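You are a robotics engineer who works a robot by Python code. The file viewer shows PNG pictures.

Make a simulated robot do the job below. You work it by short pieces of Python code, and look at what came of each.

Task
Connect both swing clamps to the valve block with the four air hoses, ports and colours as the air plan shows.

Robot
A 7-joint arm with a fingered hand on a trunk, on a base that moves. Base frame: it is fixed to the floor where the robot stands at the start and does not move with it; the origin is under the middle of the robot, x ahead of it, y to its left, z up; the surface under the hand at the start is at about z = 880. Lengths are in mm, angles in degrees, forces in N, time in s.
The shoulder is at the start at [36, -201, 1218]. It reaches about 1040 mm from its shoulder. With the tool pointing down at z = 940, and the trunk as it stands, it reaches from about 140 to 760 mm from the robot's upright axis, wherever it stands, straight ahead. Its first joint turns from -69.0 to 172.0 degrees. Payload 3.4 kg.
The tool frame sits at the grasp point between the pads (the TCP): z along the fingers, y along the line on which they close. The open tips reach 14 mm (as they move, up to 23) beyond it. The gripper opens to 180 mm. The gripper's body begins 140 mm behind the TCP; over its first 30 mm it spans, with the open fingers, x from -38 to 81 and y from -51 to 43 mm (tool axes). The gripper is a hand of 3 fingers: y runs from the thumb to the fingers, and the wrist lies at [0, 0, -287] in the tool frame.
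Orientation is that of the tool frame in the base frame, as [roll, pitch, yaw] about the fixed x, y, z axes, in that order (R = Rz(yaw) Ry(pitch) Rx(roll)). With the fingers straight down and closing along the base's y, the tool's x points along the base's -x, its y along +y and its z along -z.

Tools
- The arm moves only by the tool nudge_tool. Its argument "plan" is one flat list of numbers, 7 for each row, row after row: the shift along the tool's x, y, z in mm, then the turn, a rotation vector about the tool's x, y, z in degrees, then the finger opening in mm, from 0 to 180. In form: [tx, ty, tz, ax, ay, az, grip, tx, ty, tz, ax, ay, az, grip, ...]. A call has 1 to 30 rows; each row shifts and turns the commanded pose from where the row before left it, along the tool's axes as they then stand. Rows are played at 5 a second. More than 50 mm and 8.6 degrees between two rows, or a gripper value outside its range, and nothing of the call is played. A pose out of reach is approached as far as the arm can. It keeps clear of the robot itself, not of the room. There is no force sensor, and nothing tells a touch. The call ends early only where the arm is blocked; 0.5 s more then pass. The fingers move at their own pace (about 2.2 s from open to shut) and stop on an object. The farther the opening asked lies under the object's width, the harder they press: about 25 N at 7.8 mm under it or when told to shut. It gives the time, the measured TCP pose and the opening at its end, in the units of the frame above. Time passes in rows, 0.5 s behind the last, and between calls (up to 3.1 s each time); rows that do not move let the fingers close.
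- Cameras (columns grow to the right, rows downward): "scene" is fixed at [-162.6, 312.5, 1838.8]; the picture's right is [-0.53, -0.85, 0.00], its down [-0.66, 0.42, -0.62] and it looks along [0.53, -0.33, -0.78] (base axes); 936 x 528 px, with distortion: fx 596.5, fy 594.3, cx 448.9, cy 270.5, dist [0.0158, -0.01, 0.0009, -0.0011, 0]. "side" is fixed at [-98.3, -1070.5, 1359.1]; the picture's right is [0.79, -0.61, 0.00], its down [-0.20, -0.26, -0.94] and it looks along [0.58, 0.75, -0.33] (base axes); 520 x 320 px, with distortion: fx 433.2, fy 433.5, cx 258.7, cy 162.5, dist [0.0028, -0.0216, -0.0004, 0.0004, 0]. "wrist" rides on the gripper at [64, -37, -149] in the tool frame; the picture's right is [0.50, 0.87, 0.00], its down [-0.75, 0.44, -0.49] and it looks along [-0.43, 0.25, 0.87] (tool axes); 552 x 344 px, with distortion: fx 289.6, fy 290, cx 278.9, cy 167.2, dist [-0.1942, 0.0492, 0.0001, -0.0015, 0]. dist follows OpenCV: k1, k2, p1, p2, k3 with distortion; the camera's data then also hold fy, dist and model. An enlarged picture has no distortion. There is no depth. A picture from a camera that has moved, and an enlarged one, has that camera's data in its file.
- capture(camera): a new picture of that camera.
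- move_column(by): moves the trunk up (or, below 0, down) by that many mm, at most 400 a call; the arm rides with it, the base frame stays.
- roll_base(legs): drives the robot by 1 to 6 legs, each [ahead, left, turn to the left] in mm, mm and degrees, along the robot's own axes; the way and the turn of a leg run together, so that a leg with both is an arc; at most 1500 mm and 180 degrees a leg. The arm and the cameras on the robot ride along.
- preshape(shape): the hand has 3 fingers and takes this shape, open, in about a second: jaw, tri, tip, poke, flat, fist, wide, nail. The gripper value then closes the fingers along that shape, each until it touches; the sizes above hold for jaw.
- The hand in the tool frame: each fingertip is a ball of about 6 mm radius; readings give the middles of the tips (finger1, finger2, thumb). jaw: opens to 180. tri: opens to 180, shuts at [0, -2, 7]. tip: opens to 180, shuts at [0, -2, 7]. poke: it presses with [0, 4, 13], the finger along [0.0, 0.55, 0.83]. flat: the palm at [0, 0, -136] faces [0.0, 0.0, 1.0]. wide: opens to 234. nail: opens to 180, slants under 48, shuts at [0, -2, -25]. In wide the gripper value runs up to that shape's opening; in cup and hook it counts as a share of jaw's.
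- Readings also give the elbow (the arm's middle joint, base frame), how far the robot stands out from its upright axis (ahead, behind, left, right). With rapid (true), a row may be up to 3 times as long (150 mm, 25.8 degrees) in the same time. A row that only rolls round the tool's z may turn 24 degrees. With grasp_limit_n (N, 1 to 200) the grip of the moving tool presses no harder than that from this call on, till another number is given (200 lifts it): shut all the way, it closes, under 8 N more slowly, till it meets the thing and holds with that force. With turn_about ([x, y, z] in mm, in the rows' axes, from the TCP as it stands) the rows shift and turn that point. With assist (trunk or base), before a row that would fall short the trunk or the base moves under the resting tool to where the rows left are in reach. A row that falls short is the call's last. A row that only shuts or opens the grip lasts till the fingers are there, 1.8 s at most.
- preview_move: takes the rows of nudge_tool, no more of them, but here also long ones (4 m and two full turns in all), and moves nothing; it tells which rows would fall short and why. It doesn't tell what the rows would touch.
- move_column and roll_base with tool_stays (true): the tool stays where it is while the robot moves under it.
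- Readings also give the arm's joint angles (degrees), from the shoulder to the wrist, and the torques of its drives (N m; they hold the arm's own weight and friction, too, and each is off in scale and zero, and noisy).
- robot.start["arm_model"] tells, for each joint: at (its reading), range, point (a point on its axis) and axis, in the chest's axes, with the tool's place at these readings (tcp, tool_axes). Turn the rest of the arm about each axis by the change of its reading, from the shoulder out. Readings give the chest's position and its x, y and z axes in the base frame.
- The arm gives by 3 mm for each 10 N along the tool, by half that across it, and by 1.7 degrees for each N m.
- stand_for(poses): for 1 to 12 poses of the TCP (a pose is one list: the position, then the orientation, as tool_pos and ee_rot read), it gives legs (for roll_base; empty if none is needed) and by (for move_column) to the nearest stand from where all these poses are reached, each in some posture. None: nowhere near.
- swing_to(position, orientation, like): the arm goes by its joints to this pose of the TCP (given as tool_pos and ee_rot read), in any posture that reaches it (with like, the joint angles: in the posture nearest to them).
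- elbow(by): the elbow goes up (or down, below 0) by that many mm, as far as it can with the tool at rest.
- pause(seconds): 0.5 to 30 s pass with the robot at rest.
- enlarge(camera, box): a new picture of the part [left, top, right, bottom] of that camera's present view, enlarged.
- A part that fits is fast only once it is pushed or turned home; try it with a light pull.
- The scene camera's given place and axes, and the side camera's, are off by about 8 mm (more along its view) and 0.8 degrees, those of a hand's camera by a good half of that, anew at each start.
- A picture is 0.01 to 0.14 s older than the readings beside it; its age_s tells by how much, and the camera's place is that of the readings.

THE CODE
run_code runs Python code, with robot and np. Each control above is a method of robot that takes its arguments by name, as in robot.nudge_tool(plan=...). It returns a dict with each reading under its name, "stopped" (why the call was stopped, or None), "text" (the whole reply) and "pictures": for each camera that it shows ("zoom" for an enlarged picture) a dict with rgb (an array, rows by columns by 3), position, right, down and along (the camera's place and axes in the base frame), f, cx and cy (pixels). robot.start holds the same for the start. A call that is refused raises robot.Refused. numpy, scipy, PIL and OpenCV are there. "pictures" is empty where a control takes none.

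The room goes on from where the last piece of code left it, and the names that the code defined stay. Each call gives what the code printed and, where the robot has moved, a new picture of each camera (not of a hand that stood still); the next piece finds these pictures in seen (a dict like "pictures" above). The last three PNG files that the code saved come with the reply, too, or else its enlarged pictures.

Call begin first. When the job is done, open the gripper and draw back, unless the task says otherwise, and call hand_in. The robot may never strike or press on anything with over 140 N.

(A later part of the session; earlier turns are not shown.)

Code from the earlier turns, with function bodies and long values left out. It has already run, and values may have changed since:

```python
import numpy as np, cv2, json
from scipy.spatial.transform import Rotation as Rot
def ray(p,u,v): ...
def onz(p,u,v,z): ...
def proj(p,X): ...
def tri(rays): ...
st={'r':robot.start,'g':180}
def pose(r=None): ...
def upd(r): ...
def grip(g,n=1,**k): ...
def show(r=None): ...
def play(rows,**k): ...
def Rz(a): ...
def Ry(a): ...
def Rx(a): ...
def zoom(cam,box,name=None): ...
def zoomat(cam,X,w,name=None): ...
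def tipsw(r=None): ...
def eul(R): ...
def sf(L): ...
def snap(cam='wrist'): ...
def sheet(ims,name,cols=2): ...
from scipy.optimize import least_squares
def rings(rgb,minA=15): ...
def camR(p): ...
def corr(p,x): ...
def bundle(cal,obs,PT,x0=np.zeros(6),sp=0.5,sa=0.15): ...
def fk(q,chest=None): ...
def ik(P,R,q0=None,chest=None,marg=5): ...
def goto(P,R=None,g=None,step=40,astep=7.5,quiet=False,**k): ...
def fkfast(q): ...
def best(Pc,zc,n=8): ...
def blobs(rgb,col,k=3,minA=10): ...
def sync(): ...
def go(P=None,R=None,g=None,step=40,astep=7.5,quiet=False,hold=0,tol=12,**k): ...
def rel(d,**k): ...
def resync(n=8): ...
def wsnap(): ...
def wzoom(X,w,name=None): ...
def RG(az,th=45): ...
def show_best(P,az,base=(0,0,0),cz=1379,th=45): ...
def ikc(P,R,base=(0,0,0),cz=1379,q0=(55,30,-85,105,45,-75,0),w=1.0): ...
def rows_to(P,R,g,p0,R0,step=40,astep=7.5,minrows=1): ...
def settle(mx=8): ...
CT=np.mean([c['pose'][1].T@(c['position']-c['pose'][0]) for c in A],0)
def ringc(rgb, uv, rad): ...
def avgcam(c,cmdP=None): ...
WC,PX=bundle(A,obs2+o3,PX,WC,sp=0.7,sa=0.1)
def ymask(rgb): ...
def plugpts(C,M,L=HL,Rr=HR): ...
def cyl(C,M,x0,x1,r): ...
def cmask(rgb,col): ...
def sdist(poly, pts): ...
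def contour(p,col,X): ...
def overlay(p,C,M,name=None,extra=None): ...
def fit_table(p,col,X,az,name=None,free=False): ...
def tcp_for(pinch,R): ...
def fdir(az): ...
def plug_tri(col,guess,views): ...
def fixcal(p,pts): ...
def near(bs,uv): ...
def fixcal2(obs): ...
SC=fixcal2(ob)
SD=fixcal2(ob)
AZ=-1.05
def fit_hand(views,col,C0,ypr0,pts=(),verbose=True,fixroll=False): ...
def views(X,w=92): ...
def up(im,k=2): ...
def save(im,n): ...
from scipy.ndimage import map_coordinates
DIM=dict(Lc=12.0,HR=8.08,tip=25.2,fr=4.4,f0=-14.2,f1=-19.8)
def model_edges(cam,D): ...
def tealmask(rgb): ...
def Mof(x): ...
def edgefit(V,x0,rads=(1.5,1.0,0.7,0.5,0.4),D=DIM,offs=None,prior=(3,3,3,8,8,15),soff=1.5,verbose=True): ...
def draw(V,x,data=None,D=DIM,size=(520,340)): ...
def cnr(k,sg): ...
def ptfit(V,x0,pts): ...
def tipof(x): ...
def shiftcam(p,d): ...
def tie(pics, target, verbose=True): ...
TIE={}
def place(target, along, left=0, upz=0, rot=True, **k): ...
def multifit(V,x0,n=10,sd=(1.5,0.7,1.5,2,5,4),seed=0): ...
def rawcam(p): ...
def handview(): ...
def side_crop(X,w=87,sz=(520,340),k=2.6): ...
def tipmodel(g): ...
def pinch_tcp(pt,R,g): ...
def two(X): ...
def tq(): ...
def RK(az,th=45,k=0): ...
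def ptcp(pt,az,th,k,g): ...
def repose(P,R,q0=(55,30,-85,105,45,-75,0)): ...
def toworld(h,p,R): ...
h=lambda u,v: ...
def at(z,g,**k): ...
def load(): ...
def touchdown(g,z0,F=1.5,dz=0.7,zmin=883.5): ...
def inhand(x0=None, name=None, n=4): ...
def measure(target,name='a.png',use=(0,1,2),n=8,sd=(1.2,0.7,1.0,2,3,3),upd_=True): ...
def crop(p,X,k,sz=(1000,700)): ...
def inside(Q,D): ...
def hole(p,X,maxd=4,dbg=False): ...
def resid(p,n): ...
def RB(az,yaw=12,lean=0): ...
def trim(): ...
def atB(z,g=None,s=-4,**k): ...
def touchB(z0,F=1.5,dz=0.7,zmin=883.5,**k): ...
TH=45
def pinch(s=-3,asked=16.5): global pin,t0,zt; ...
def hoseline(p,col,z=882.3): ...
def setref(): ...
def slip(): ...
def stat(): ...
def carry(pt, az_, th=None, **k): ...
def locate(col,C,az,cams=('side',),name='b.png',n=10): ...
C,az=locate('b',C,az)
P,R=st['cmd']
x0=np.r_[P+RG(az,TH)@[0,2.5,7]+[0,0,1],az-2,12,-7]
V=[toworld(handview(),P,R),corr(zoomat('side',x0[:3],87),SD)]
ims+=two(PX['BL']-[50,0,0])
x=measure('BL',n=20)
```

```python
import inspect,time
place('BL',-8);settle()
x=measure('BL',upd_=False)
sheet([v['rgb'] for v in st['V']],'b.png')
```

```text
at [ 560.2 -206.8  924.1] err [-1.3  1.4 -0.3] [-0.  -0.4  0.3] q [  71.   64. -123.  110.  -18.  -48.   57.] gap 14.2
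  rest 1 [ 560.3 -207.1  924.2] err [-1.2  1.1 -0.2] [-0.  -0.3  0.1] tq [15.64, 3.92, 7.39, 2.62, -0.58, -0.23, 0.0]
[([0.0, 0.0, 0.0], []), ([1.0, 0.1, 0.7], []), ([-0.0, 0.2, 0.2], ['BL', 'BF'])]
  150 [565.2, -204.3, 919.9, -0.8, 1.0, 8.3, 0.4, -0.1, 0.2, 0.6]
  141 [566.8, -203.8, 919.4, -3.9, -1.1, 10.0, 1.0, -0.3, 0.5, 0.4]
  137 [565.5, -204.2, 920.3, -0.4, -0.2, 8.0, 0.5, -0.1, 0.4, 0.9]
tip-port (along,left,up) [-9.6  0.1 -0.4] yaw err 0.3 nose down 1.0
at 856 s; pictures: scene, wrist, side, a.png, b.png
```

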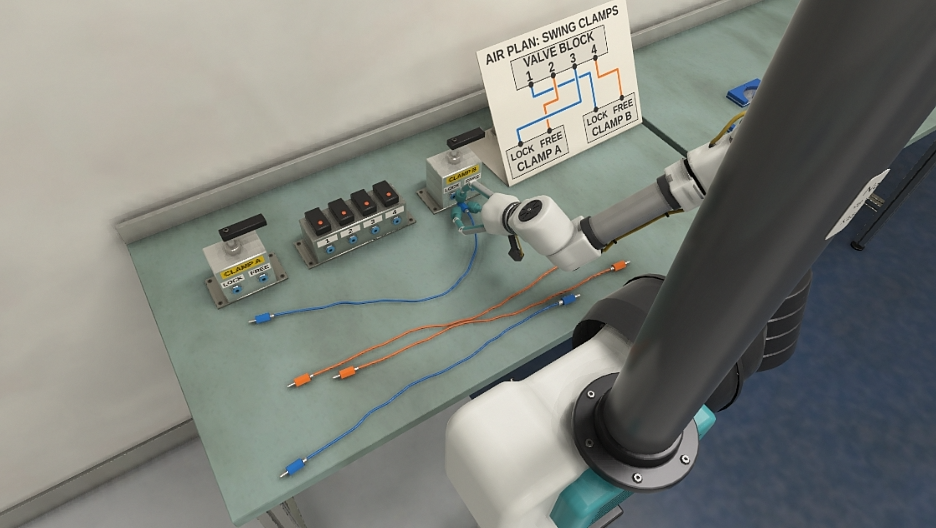

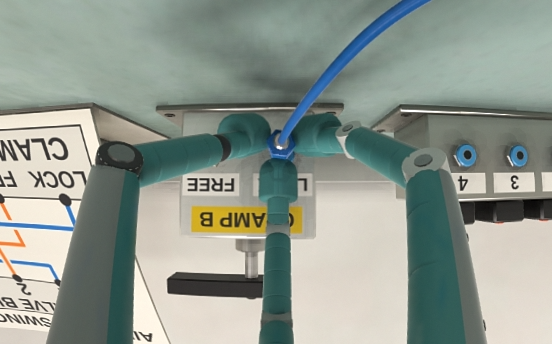

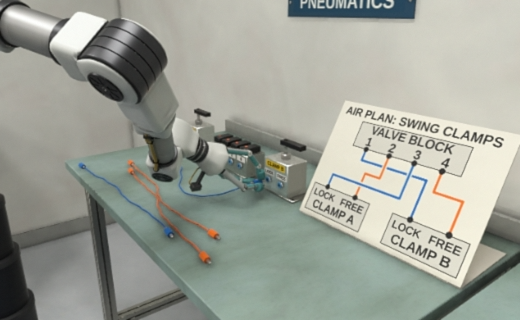

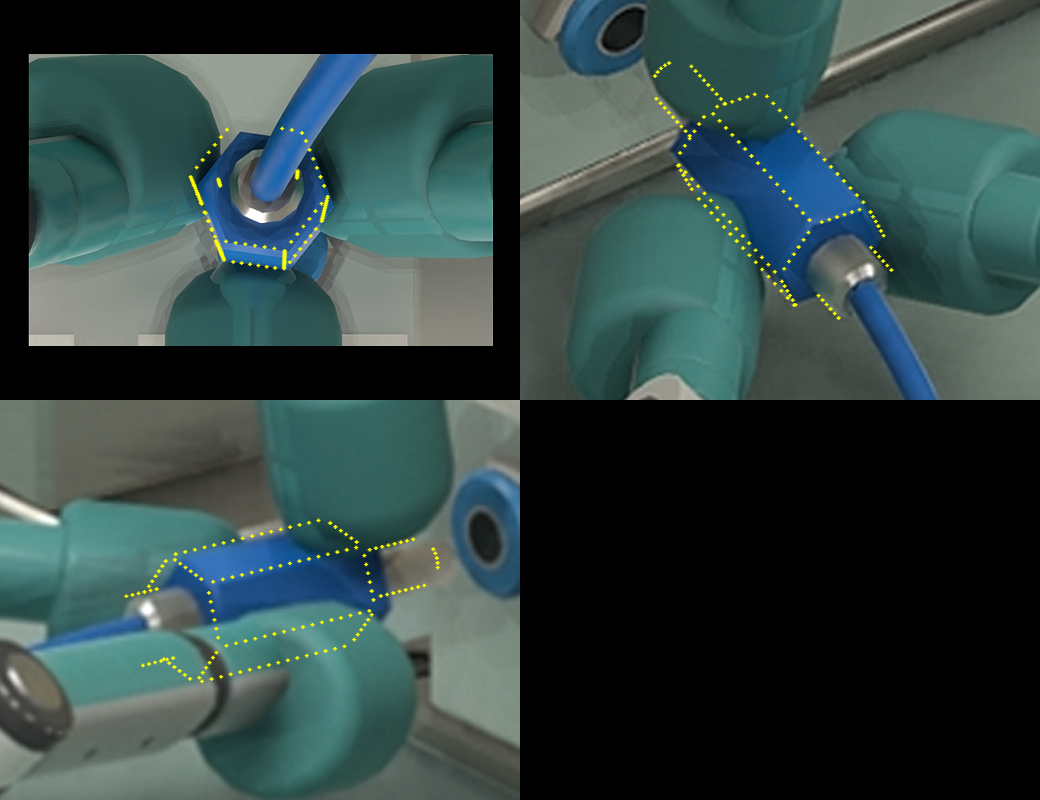

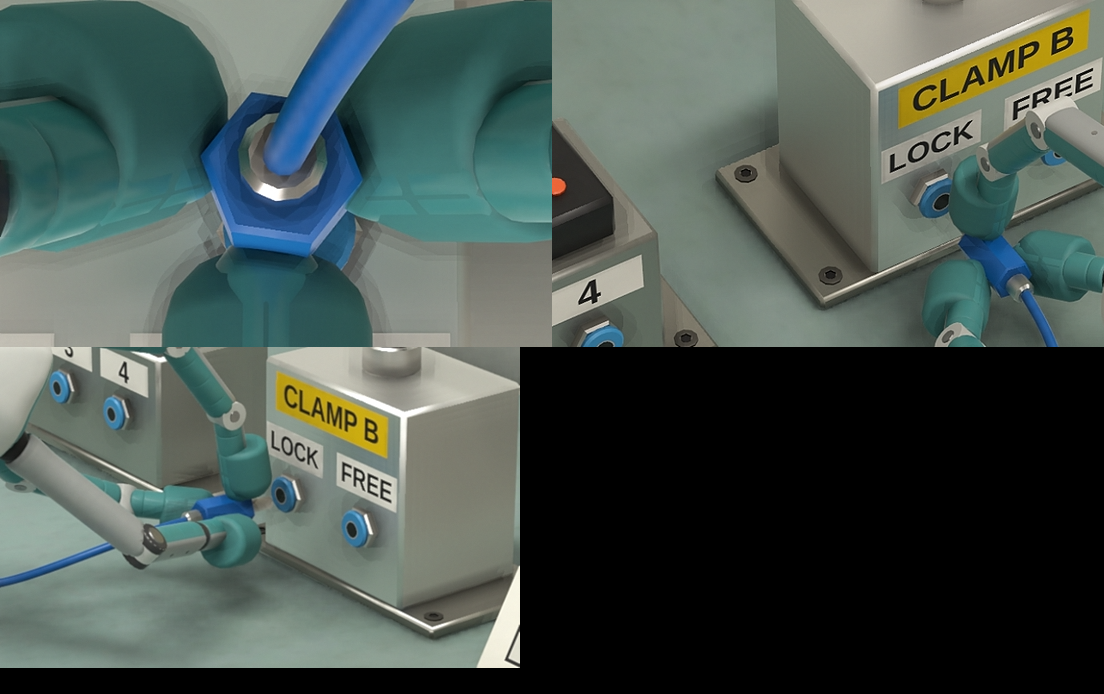

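```python
st['inC']=st['cmd'][1].T@(x[:3]-st['cmd'][0]); st['inM']=st['cmd'][1].T@Mof(x)
t0=tq()
ims=[]
for a in (-5,-2,1,4):
    place('BL',a,rot=False,quiet=True,hold=3,step=2)
    print(a,load(),pose()[0]-st['cmd'][0],st['r']['finger_gap'])
    ims.append(side_crop(PX['BL']-[10,0,0]))
    if np.linalg.norm(load())>8: break
sheet(ims,'a.png')
```

```text
-5 [-0.5 -0.1 -0.1] [-1.7  3.   0.7] 14.2
-2 [-0.7 -0.1  0.1] [-1.2  3.5  0.1] 14.2
1 [-1.4 -0.3  0.5] [-0.5  3.7  1.6] 13.7
4 [-5.8 -0.5  2.3] [-2.7  2.9  0.7] 13.9
at 861 s; pictures: scene, wrist, side, a.png
```

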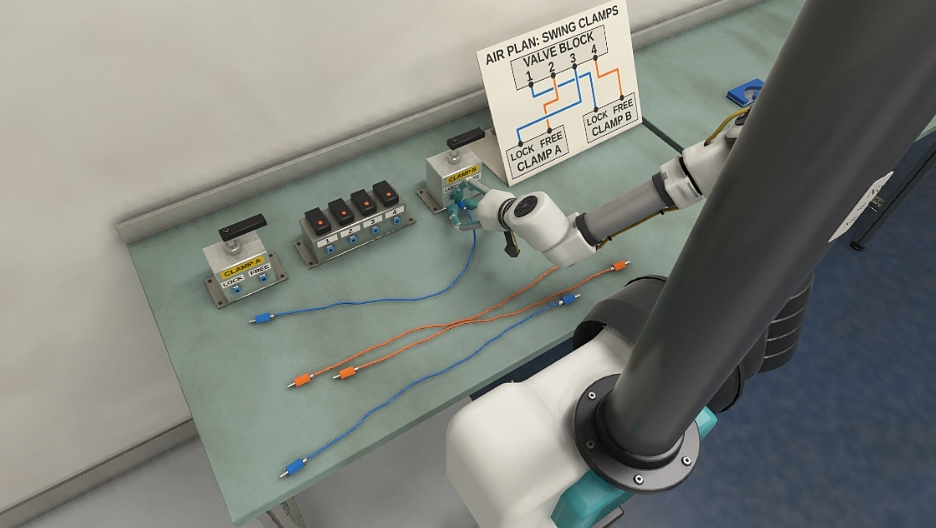

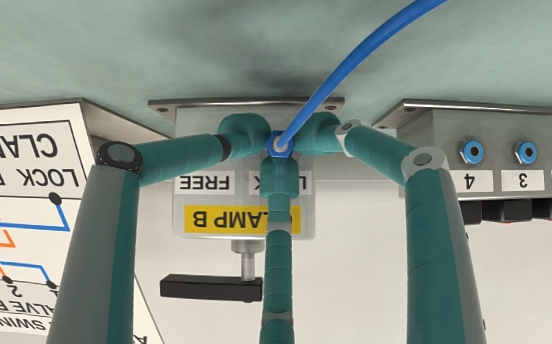

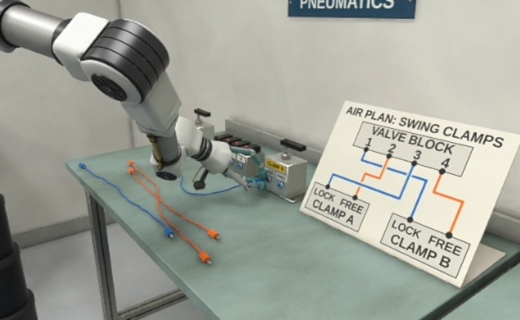

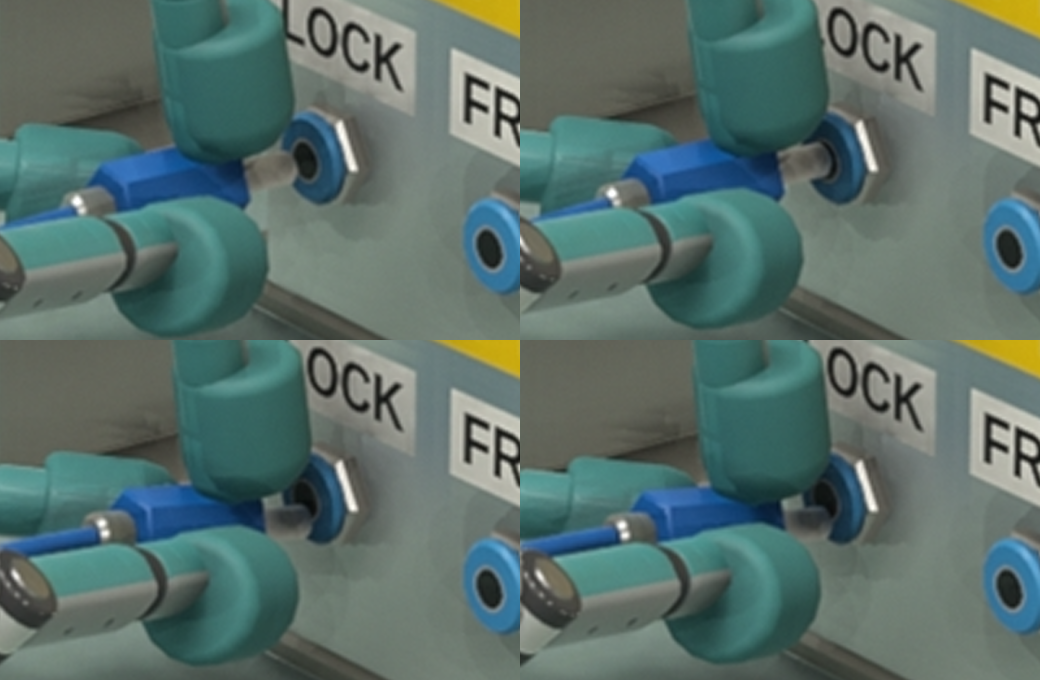

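```python
place('BL',-6,rot=False,hold=3,step=2);settle();print(load())
x=measure('BL',upd_=False,sd=(1.2,0.7,1.0,3,6,4),n=14)
sheet([v['rgb'] for v in st['V']],'b.png')
```

```text
at [ 564.5 -207.   924.6] err [-0.6  1.3 -0.2] [-0.  -0.3  0.1] q [  71.   64. -122.  109.  -18.  -48.   57.] gap 13.0
  rest 1 [ 564.5 -207.   924.6] err [-0.6  1.3 -0.2] [-0.  -0.3  0.1] tq [15.69, 4.69, 7.57, 2.53, -0.62, -0.21, 0.01]
[ 0.3  0.1 -0.3]
[([0.0, 0.0, 0.0], []), ([1.0, 0.1, 0.7], []), ([-0.1, 0.2, 0.3], ['BL', 'BF'])]
  142 [568.1, -205.0, 920.9, -0.2, 1.3, 5.0, -0.0, -0.2, -0.1, 0.2]
  132 [568.7, -205.1, 921.3, -4.0, -0.7, 7.3, 0.3, -0.1, 0.2, 0.3]
  132 [569.5, -204.1, 920.6, -5.2, -0.4, 6.0, 0.3, -0.1, 0.2, 0.2]
tip-port (along,left,up) [-6.7 -0.4  0.4] yaw err 0.8 nose down 1.3
at 866 s; pictures: scene, wrist, side, a.png, b.png
```

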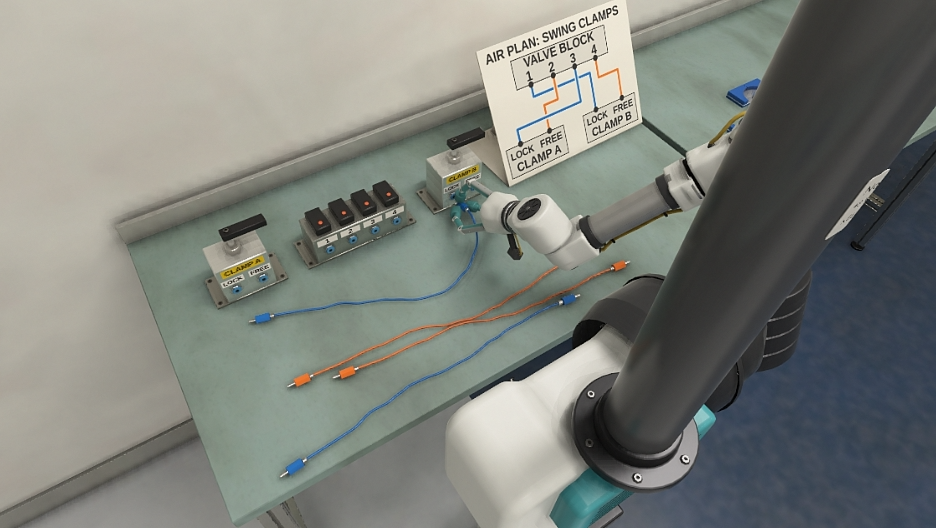

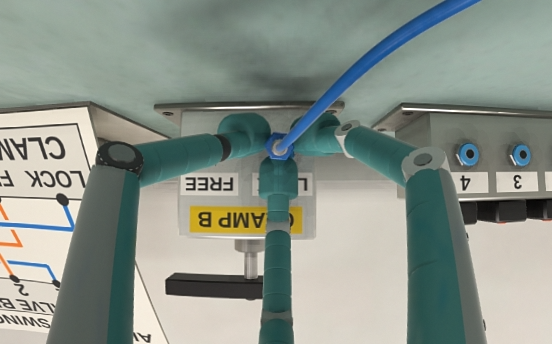

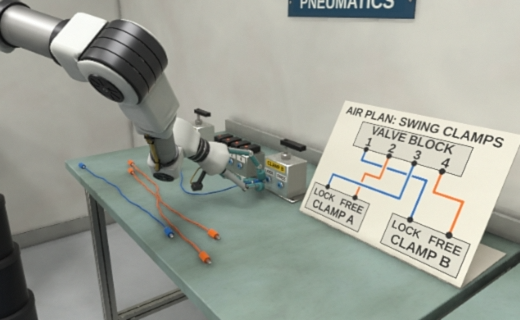

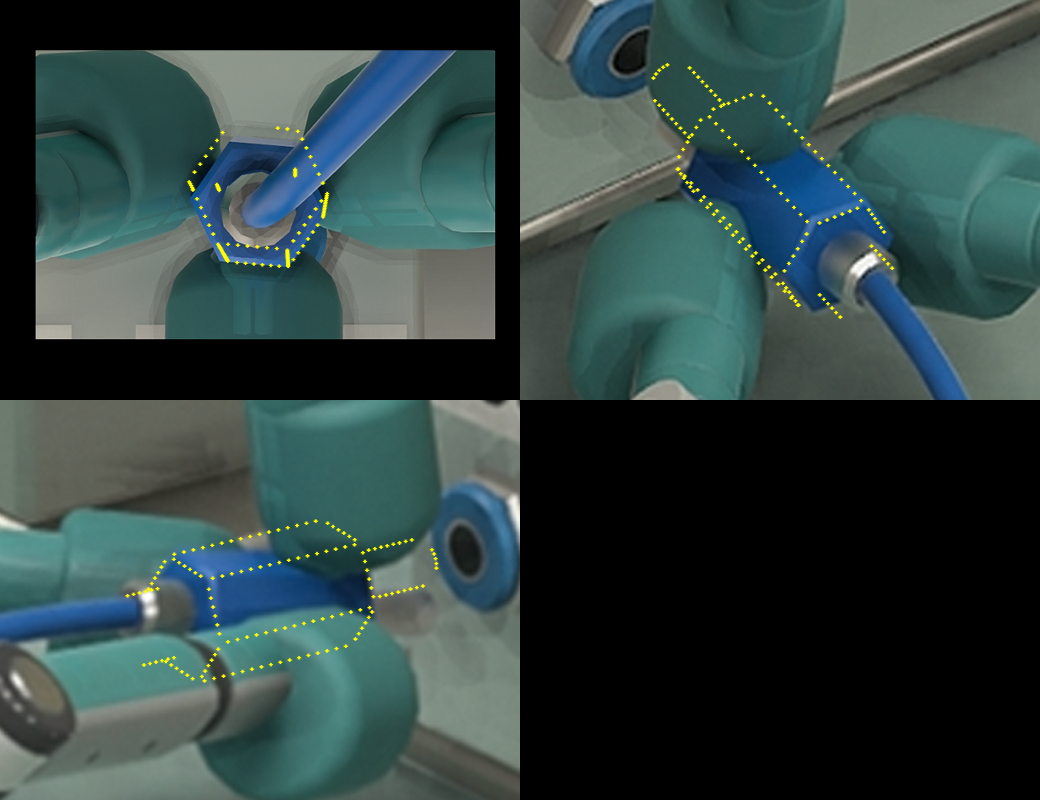

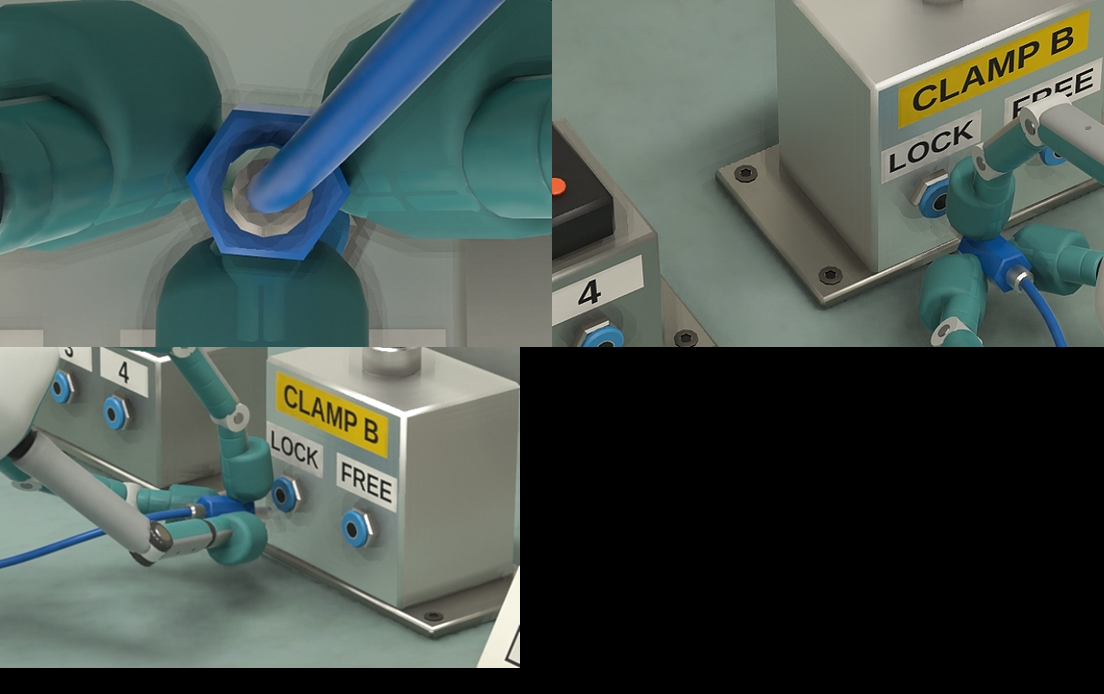

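```python
V=st['V']
x0=np.r_[568.5,-204.6,919.6,-3,13,3]
x=multifit(V,x0,n=24,sd=(1.2,0.7,1.0,3,3,3))
sheet(draw(V,x,size=(520,400)),'a.png')
print(Rz(-AZ)@(tipof(x)-PX['BL']))
print(DIM); print(st['r']['fingertips'])
```

```text
172 [567.4, -205.0, 921.0, -0.3, 11.4, 4.1, 0.2, 0.5, 0.3, -0.1]
  171 [567.4, -205.1, 920.6, -1.5, 13.4, 5.7, 0.3, 0.6, 0.4, 1.0]
  168 [567.8, -205.1, 920.4, -1.5, 14.0, 4.8, 0.2, 0.3, 0.2, 0.4]
[-7.9 -0.4 -4. ]
{'Lc': 12.0, 'HR': 8.08, 'tip': 26.0, 'fr': 4.4, 'f0': -14.2, 'f1': -19.8}
[[9.6, 7.8, 6.0], [-8.5, 4.9, 6.8], [0.1, -10.5, 6.6]]
at 866 s; pictures: a.png
```

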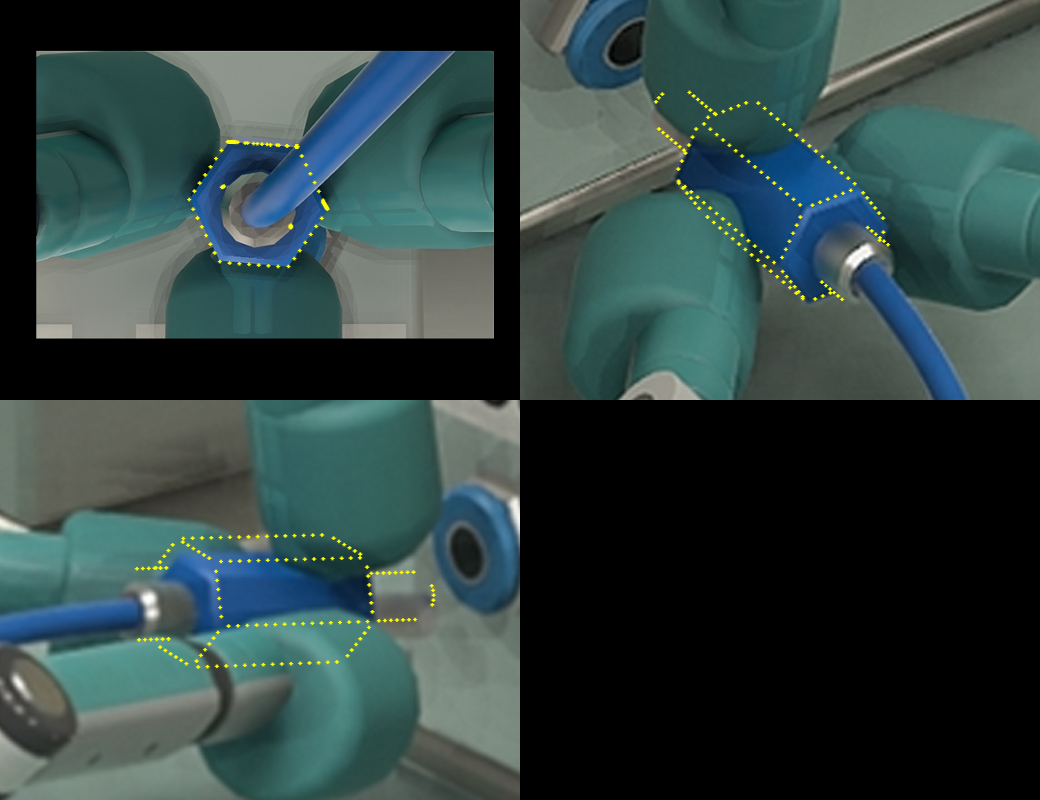

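```python
def edgefit2(V,x0,so,sr,rads=(1.6,1.0,0.6,0.4),D=DIM,prior=(5,5,5,15,15,25),offs=None):
    n=len(V);x=np.r_[x0[:6],np.zeros(2*n) if offs is None else offs].astype(float);xi=x.copy();so2=np.repeat(so,2)
    for p in V:
        if 'G' not in p:
            p['G']=cv2.GaussianBlur(p['rgb'].astype(np.float32),(0,0),0.9);p['TM']=cv2.dilate(tealmask(p['rgb']),np.ones((3,3),np.uint8))
    for rad in rads:
        data=[]
        for i,p in enumerate(V):
            M=Mof(x);cam=M.T@(p['position']-x[:3]);mm=p['f']/((x[:3]-p['position'])@p['along'])
            P,T,K=model_edges(cam,D);d=cam-P;d/=np.linalg.norm(d,axis=1)[:,None]
            vis=~inside(P[:,None]+d[:,None]*np.arange(0.6,40,1.2)[None,:,None],D).any(1)
            P,T,K=P[vis],T[vis],K[vis];off=x[6+2*i:8+2*i]*mm
            uv=proj(p,x[:3]+P@M.T);t=proj(p,x[:3]+(P+0.1*T)@M.T)-uv;uv=uv+off;t/=np.linalg.norm(t,axis=1)[:,None];nn=np.stack([-t[:,1],t[:,0]],1)
            ss=np.arange(-rad*mm-1,rad*mm+1.01,0.25);H,W=p['TM'].shape;g=0
            for tt in (-1.5,0,1.5):
                Q=(uv[:,None]+nn[:,None]*ss[None,:,None]+t[:,None]*tt).astype(np.float32)
                g=g+np.stack([map_coordinates(p['G'][...,c],[Q[...,1],Q[...,0]],order=1,mode='nearest') for c in range(3)],-1)/3
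            gr=np.linalg.norm(g[:,4:]-g[:,:-4],axis=2);sm=ss[2:-2];j=np.argmax(gr*np.exp(-0.5*(sm/(rad*mm))**2),1)
            E=uv+nn*sm[j][:,None];Ei=np.round(E).astype(int);ok=(Ei[:,0]>2)&(Ei[:,0]<W-3)&(Ei[:,1]>2)&(Ei[:,1]<H-3)
            Ei=np.clip(Ei,0,[W-1,H-1]);Ui=np.clip(np.round(uv).astype(int),0,[W-1,H-1])
            ok&=(p['TM'][Ei[:,1],Ei[:,0]]==0)&(p['TM'][Ui[:,1],Ui[:,0]]==0)&(gr[np.arange(len(j)),j]>3)&(j>0)&(j<len(sm)-1)
            data.append((P[ok],nn[ok],E[ok],mm,K[ok]))
        def res(x,split=False):
            M=Mof(x);out=[]
            for i,(P,nn,E,mm,K) in enumerate(data):
                out.append(((proj(V[i],x[:3]+P@M.T)+x[6+2*i:8+2*i]*mm-E)*nn).sum(1)/mm/sr[i] if len(P) else np.zeros(0))
            return out if split else np.concatenate(out)
        def full(x):
            r=res(x);sc=max(1,rad*2);return np.r_[np.sign(r)*sc*np.sqrt(np.log1p((r/sc)**2)),(x[:6]-xi[:6])/prior*2,x[6:]/so2*2]
        x=least_squares(full,x,max_nfev=15).x
    sc=[float((np.exp(-(r/0.75)**2/2)*np.where(d[4]==0,1,1.5)).sum()) for r,d in zip(res(x,True),data)]
    return x,sum(sc)-((x[6:]/so2)**2).sum(),sc
def fit2(V,x0,so,sr,n=14,sd=(1.2,1,1.2,2.5,4,3),seed=0,verbose=True):
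    rg=np.random.default_rng(seed);out=[]
    def offs(xs,xr):
        # free views start where the reference pose puts the plug in them
        o=[]
        for p,s in zip(V,so):
            mm=p['f']/((xs[:3]-p['position'])@p['along'])
            o+=list((proj(p,xr[0][:3]-Mof(xr[0])[:,0]*12)[0]-proj(p,xs[:3]-Mof(xs)[:,0]*12)[0])/mm+xr[1][len(o):len(o)+2]) if s>1 else [0,0]
        return np.array(o)
    ref=(np.array(x0[:6],float),np.zeros(2*len(V)));c=ref[0];sd=np.array(sd,float)
    for rnd in range(2):
        for i in range(n if rnd==0 else n//2):
            xs=c+(rg.normal(size=6)*sd*(1 if rnd==0 else 0.5) if i else 0)
            try: out.append(edgefit2(V,xs,so,sr,offs=offs(xs,ref)))
            except Exception as e: print(e)
        out.sort(key=lambda o:-o[1]);c=out[0][0][:6];ref=(c,out[0][0][6:])
    if verbose:
        for xx,s,sc in out[:3]: print(' ',round(s),np.round(sc).tolist(),np.round(xx,1).tolist())
    return out[0][0]
def draw2(V,x,size=(520,400)):
    return [draw([p,p],np.r_[x[:6],x[6+2*i:8+2*i]],size=size)[1] for i,p in enumerate(V)]
t=time.time()
x=fit2(V,np.r_[567.4,-205,920,-1,13,5],(2,0.2,0.15),(0.15,0.25,0.25))
print(time.time()-t)
sheet(draw2(V,x),'a.png')
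print(Rz(-AZ)@(tipof(x)-PX['BL']))
```

```text
243 [89.0, 86.0, 71.0] [567.8, -205.8, 918.9, -0.7, 12.1, 3.9, 0.8, 1.9, -0.0, -0.1, -0.1, 0.1]
  243 [87.0, 86.0, 71.0] [567.8, -205.8, 919.0, -0.7, 12.1, 4.0, 0.8, 1.9, -0.0, -0.1, -0.0, 0.0]
  238 [86.0, 87.0, 67.0] [567.8, -205.8, 919.0, -0.8, 12.0, 4.0, 0.8, 1.9, -0.0, -0.1, -0.1, 0.0]
7.496258735656738
[-7.5 -1.4 -6.3]
at 866 s; pictures: a.png
```

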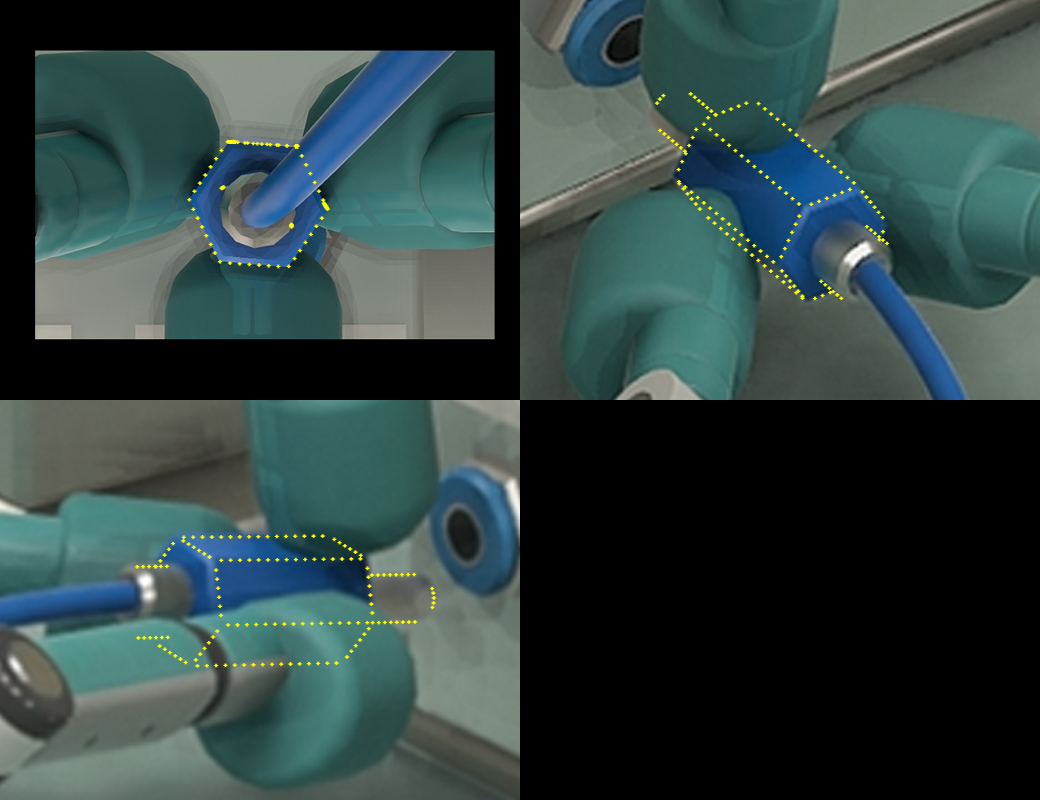

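```python
def setin(x):
    P,R=st['cmd'];st['inC']=R.T@(x[:3]-P);st['inM']=R.T@Mof(x);st['x']=x
def theta(R=None):
    R=st['cmd'][1] if R is None else R
    return np.degrees(np.arccos(-R[2,2]))
def camz():
    P,R=st['cmd'];return (P+R@CT)[2]
def predx():
    P,R=st['cmd'];return np.r_[P+R@st['inC'],Rot.from_matrix(R@st['inM']).as_euler('ZYX',degrees=True)]
def place(target,along,left=0,upz=0,rot=True,thmax=67.5,**k):
    P,R=st['cmd'];ax=R@st['inM'][:,0];f=fdir(AZ)
    if rot:
        c=np.cross(ax,f);R=Rot.from_rotvec(c/max(np.linalg.norm(c),1e-9)*np.arcsin(np.linalg.norm(c))).as_matrix()@R
        if theta(R)>thmax: R=Rot.from_rotvec(fdir(AZ+90)*np.radians(theta(R)-thmax)).as_matrix()@R
    tip=PX[target]+Rz(AZ)@[along,left,upz]
    k.setdefault('step',6);k.setdefault('astep',2)
    return go(tip-R@(st['inC']+st['inM'][:,0]*DIM['tip']),R,**k)
def measure2(target,name='a.png',n=10,sd=(1.2,1,1.2,2.5,4,3),upd_=True,x0=None):
    x0=predx() if x0 is None else x0
    V=[wzoom(x0[:3],100)];info=[]
    for cam,cc,w in (('scene',SC,156),('side',SD,87)):
        z=corr(zoomat(cam,(x0[:3]+PX[target])/2,w),cc);d,u=tie([z],target)
        if (cam,target) not in TIE or (target in u and (cam,target) not in FIX): TIE[cam,target]=d
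        V.append(shiftcam(z,TIE[cam,target]));info.append((TIE[cam,target].round(1).tolist(),u))
    print(info);st['V']=V
    x=fit2(V,x0,(2,0.2,0.15),(0.15,0.25,0.25),n=n,sd=sd)
    if name: sheet(draw2(V,x),name)
    if upd_: setin(x)
    e=Rz(-AZ)@(tipof(x)-PX[target]);print('tip-port (along,left,up)',e,'yaw err',round(x[3]-AZ,1),'nose down',round(x[4],1),'theta',round(theta(),1),'camz',round(camz(),1))
    return x
FIX={('scene','BL'),('side','BL')}
setin(x);print(theta(),camz())
place('BL',-7,thmax=66);settle();print(load())
x=measure2('BL')
sheet([zoomat('side',st['cmd'][0]+st['cmd'][1]@CT,120)['rgb']],'b.png',1)
```

```text
54.82055742033103 950.1490165123
at [ 562.7 -203.5  926.6] err [-1.3  3.3  1.2] [-0.3  0.2  0.2] q [  64.   62. -120.  105.  -36.  -54.   70.] gap 12.7
  rest 1 [ 562.8 -203.6  926.6] err [-1.2  3.2  1.2] [-0.3  0.2  0.2] tq [15.31, 5.78, 6.99, 2.73, -0.45, -0.38, -0.03]
[ 2.3  1.1 -0.7]
[([1.0, 0.1, 0.7], []), ([-0.1, 0.2, 0.3], ['BL', 'BF'])]
  192 [47.0, 76.0, 69.0] [567.2, -203.9, 920.9, -1.6, 3.2, 2.0, -0.7, -0.5, 0.0, 0.0, 0.0, 0.0]
  187 [51.0, 68.0, 68.0] [567.3, -204.4, 920.1, -0.2, 0.7, 1.4, -0.2, 0.2, -0.0, -0.0, -0.0, 0.0]
  187 [58.0, 57.0, 71.0] [566.4, -204.3, 920.8, -1.7, 2.1, 0.7, -0.7, -0.7, 0.0, 0.1, 0.0, -0.0]
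tip-port (along,left,up) [-7.7  0.1 -0.4] yaw err -0.6 nose down 3.2 theta 66.0 camz 918.3
at 872 s; pictures: scene, wrist, side, a.png, b.png
```

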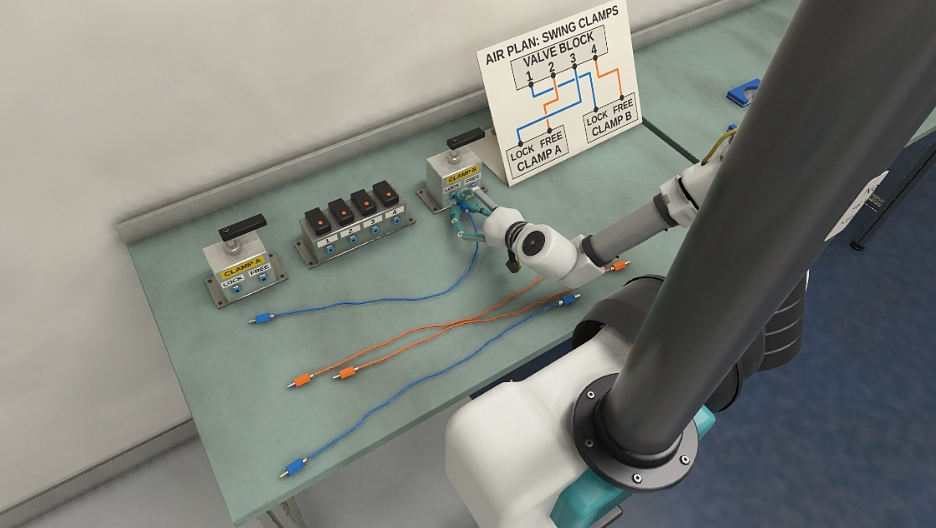

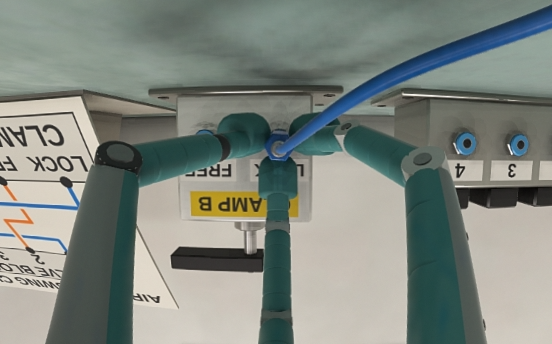

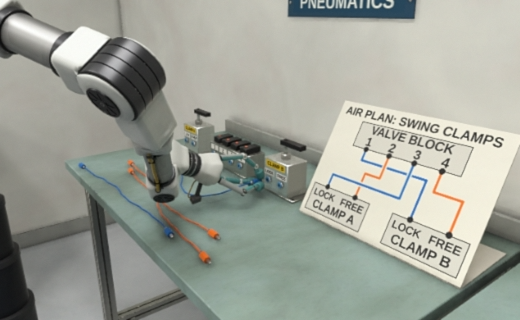

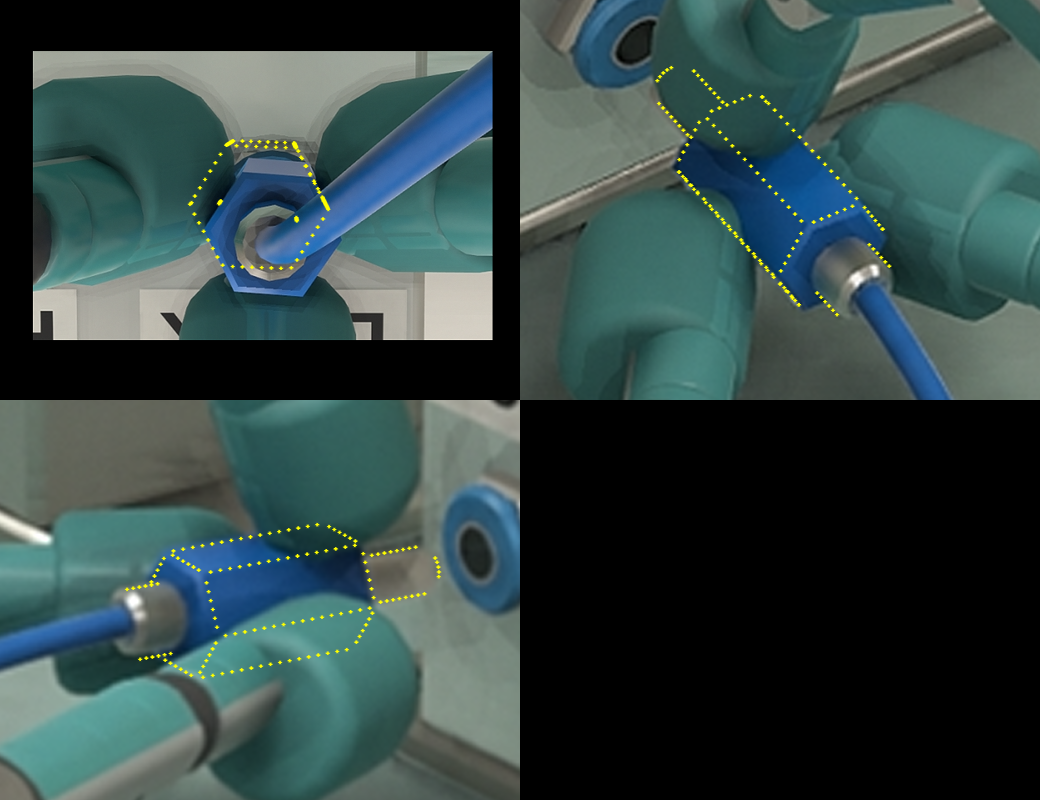

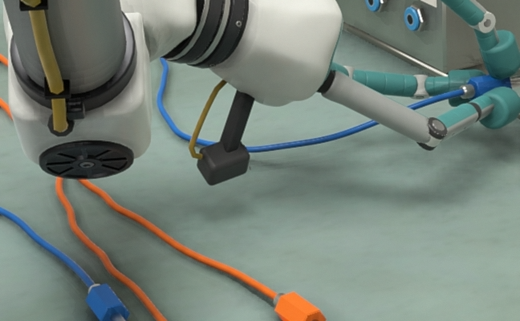

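```python
def measure2(target,name='a.png',n=10,sd=(1.2,1,1.2,2.5,4,3),upd_=True,x0=None):
    x0=predx() if x0 is None else x0
    V=[toworld(handview(),*st['cmd'])];info=[]
    for cam,cc,w in (('scene',SC,156),('side',SD,87)):
        z=corr(zoomat(cam,(x0[:3]+PX[target])/2,w),cc);d,u=tie([z],target)
        if (cam,target) not in TIE or (target in u and (cam,target) not in FIX): TIE[cam,target]=d
        V.append(shiftcam(z,TIE[cam,target]));info.append((TIE[cam,target].round(1).tolist(),u))
    print(info);st['V']=V
    # find where the plug lies in the wrist view first
    xw=multifit(V[:1],x0,n=12,sd=(1,1.8,1.8,2,3,3))
    p=V[0];b=lambda x:x[:3]-Mof(x)[:,0]*12;d=b(x0)-b(xw);d-=p['along']*(d@p['along']);V[0]=shiftcam(p,d);print('wrist shift',d)
    x=fit2(V,x0,(2,0.2,0.15),(0.15,0.25,0.25),n=n,sd=sd)
    if name: sheet(draw2(V,x),name)
    if upd_: setin(x)
    e=Rz(-AZ)@(tipof(x)-PX[target]);print('tip-port (along,left,up)',e,'yaw err',round(x[3]-AZ,1),'nose down',round(x[4],1),'theta',round(theta(),1),'camz',round(camz(),1))
    return x
place('BL',-3,thmax=67.5,step=2);settle()
x=measure2('BL')
```

```text
at [ 567.9 -205.8  925.8] err [-0.7  1.4  0.7] [0.1 0.3 0.1] q [  63.   62. -120.  103.  -38.  -54.   72.] gap 13.7
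  rest 1 [ 567.8 -206.2  925.7] err [-0.8  1.   0.6] [-0.   0.2  0.2] tq [15.29, 6.12, 7.08, 2.5, -0.41, -0.43, 0.0]
[([1.0, 0.1, 0.7], []), ([-0.1, 0.2, 0.3], ['BF'])]
  80 [571.6, -206.5, 920.8, -0.7, 2.6, 5.5]
  72 [560.9, -206.3, 920.0, -6.3, 0.3, 6.6]
  59 [565.9, -204.3, 918.2, -1.8, 1.0, 7.1]
wrist shift [ 0.1  2.2 -0.4]
  224 [113.0, 54.0, 59.0] [572.8, -204.3, 918.9, -4.7, -2.4, 4.6, -0.9, 2.8, -0.0, 0.0, 0.0, -0.0]
  212 [99.0, 68.0, 47.0] [571.2, -205.4, 921.0, -1.2, 2.3, 5.1, 1.1, -0.6, 0.0, 0.2, 0.1, -0.1]
  201 [87.0, 54.0, 63.0] [572.8, -204.4, 919.0, -4.9, -2.6, 4.7, -0.9, 2.8, -0.0, 0.0, 0.0, -0.0]
tip-port (along,left,up) [-2.1 -1.6  0.2] yaw err -3.7 nose down -2.4 theta 67.5 camz 913.6
at 876 s; pictures: scene, wrist, side, a.png
```

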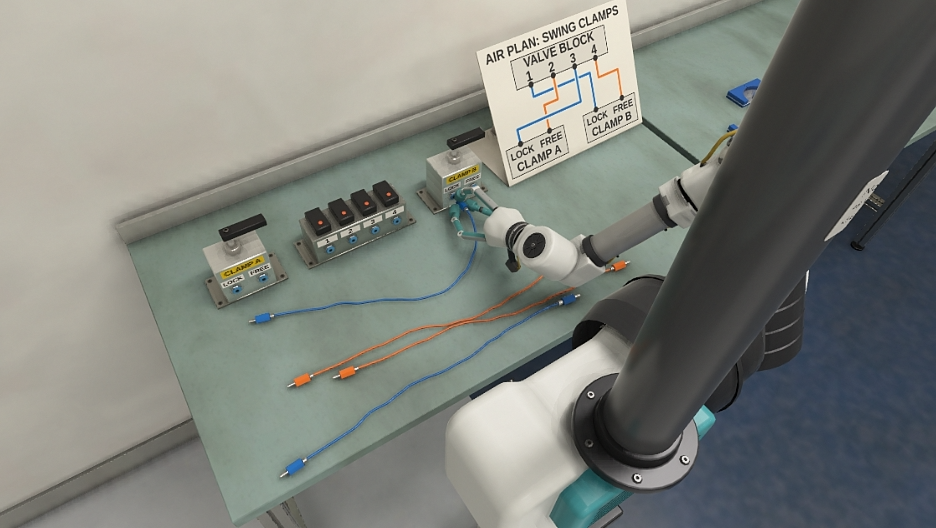

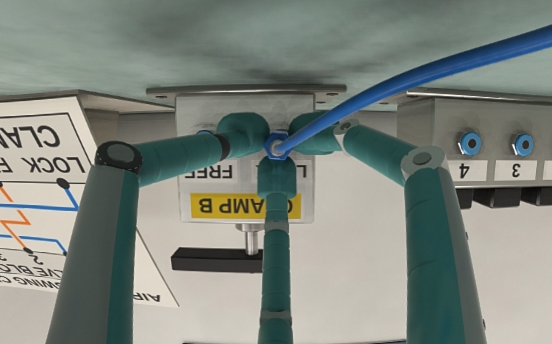

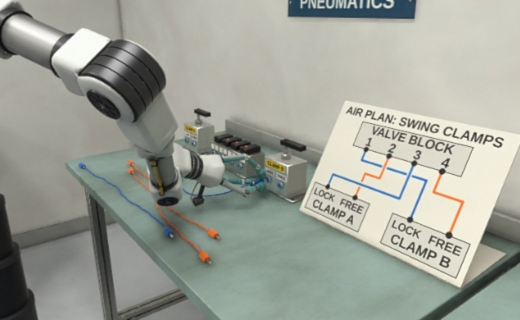

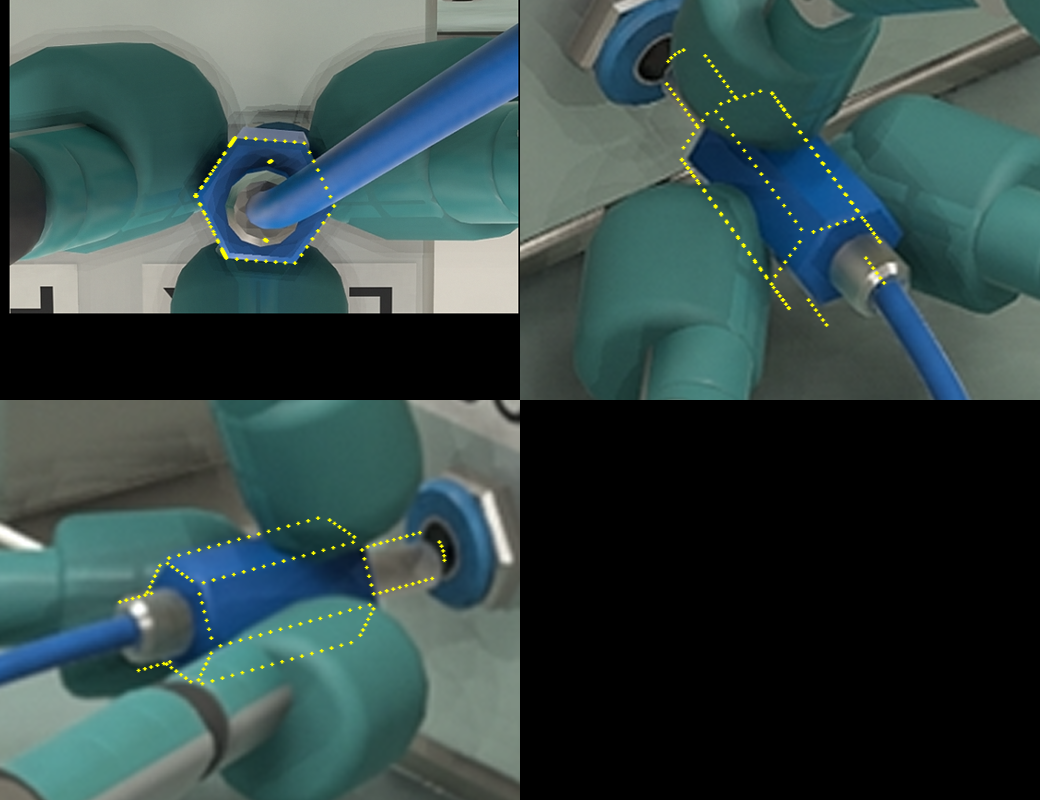

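```python
V=st['V']
x=fit2(V[1:],np.r_[571.5,-205,920.5,-1.2,1.8,4],(0.2,0.15),(0.25,0.25),n=24,sd=(0.8,0.8,0.8,2,2.5,3))
print(Rz(-AZ)@(tipof(x)-PX['BL']))
sheet(draw2(V[1:],x,size=(520,400)),'a.png')
sheet([crop(V[1],PX['BL']-[20,0,0],4,(700,600))['rgb'],crop(V[2],PX['BL']-[20,0,0],5,(700,600))['rgb']],'b.png')
```

```text
135 [74.0, 61.0] [571.2, -206.2, 919.7, 0.1, -0.8, 2.4, -0.0, 0.0, 0.0, -0.0]
  130 [70.0, 60.0] [571.2, -206.2, 919.6, -0.2, -0.5, 2.4, -0.0, 0.0, 0.0, -0.0]
  130 [73.0, 56.0] [571.2, -206.1, 919.8, 0.4, -1.0, 2.7, -0.0, -0.0, -0.0, 0.0]
[-3.6 -1.3  0.2]
at 876 s; pictures: a.png, b.png
```

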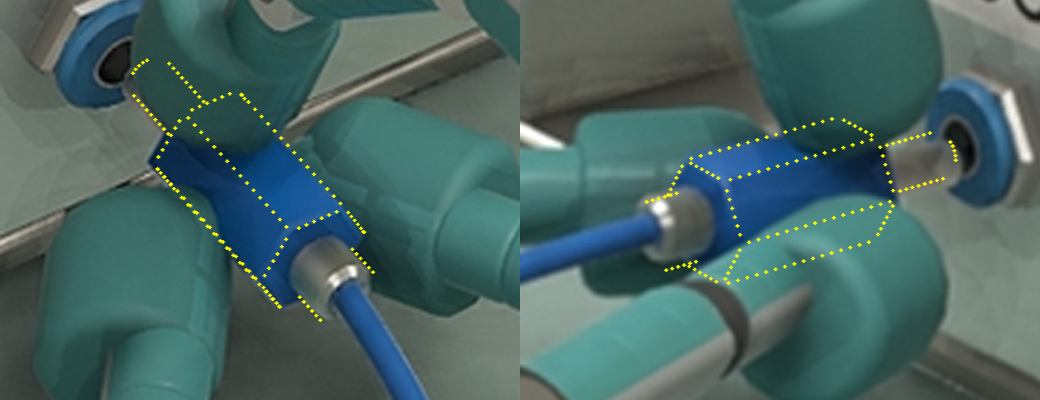

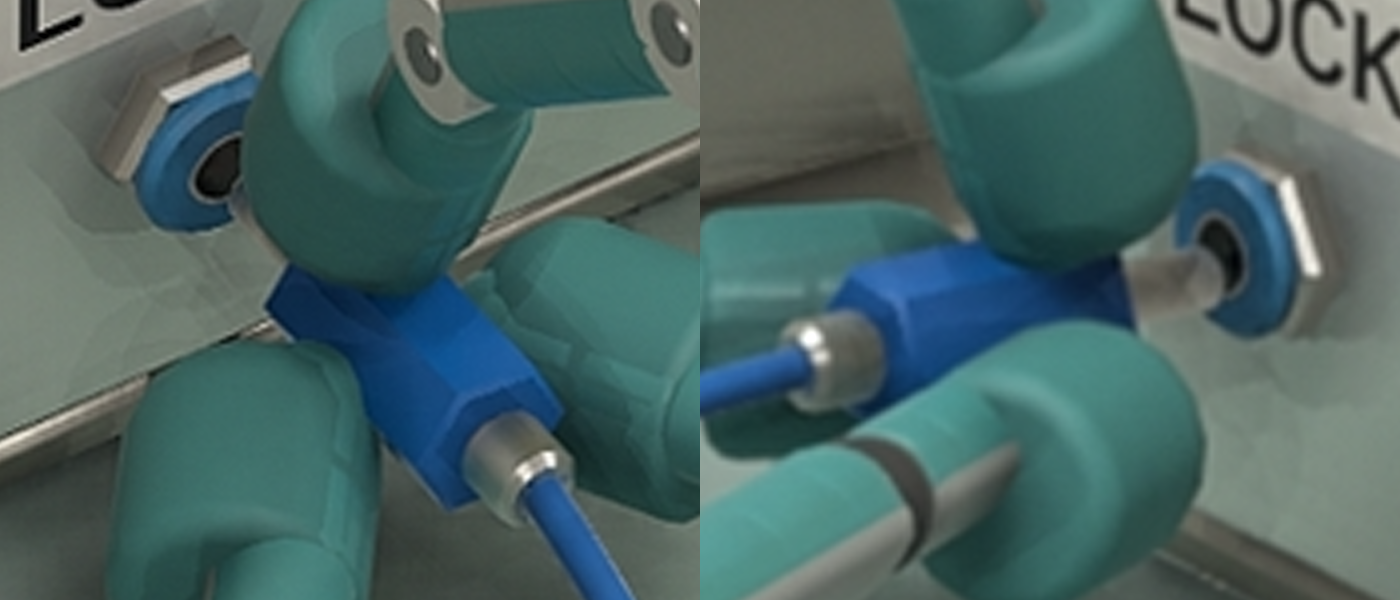

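```python
def nvec(p,target):
    f=fdir(AZ);d=PX[target]-p['position'];n=np.cross(d,f);n/=np.linalg.norm(n)
    return n if (n[2]>0.6 or (abs(n[2])<=0.6 and n[1]>0)) else -n
def rect(p,target,a0=-62,a1=10,h=13,k=14,lines=True):
    n=nvec(p,target);f=fdir(AZ)
    A_,N_=np.meshgrid(a0+np.arange(int((a1-a0)*k))/k,h-np.arange(2*h*k)/k)
    uv=proj(p,(PX[target]+A_.reshape(-1,1)*f+N_.reshape(-1,1)*n)).reshape(*A_.shape,2).astype(np.float32)
    im=cv2.remap(p['rgb'],uv[...,0],uv[...,1],cv2.INTER_CUBIC)
    im=np.clip(255*(im/255.)**0.8,0,255).astype(np.uint8)
    if lines:
        for v,c in ((0,(255,0,0)),(3,(255,255,0)),(-3,(255,255,0))):
            im[int(round((h-v)*k)),::6]=c;im[int(round((h-v)*k)),1::6]=c
        for a in range(-60,11,10):
            if a0<=a<a1:
                u=int((a-a0)*k);im[:10,u]=255;cv2.putText(im,str(a),(u+2,22),0,0.45,(255,255,255),1)
        im[::5,int(-a0*k)]=(255,0,0)
        cv2.putText(im,'up=(y %.2f,z %.2f)'%(n[1],n[2]),(5,2*h*k-8),0,0.5,(255,255,255),1)
    return im
sheet([rect(V[1],'BL'),rect(V[2],'BL')],'a.png',1)
```

```text
at 876 s; pictures: a.png
```

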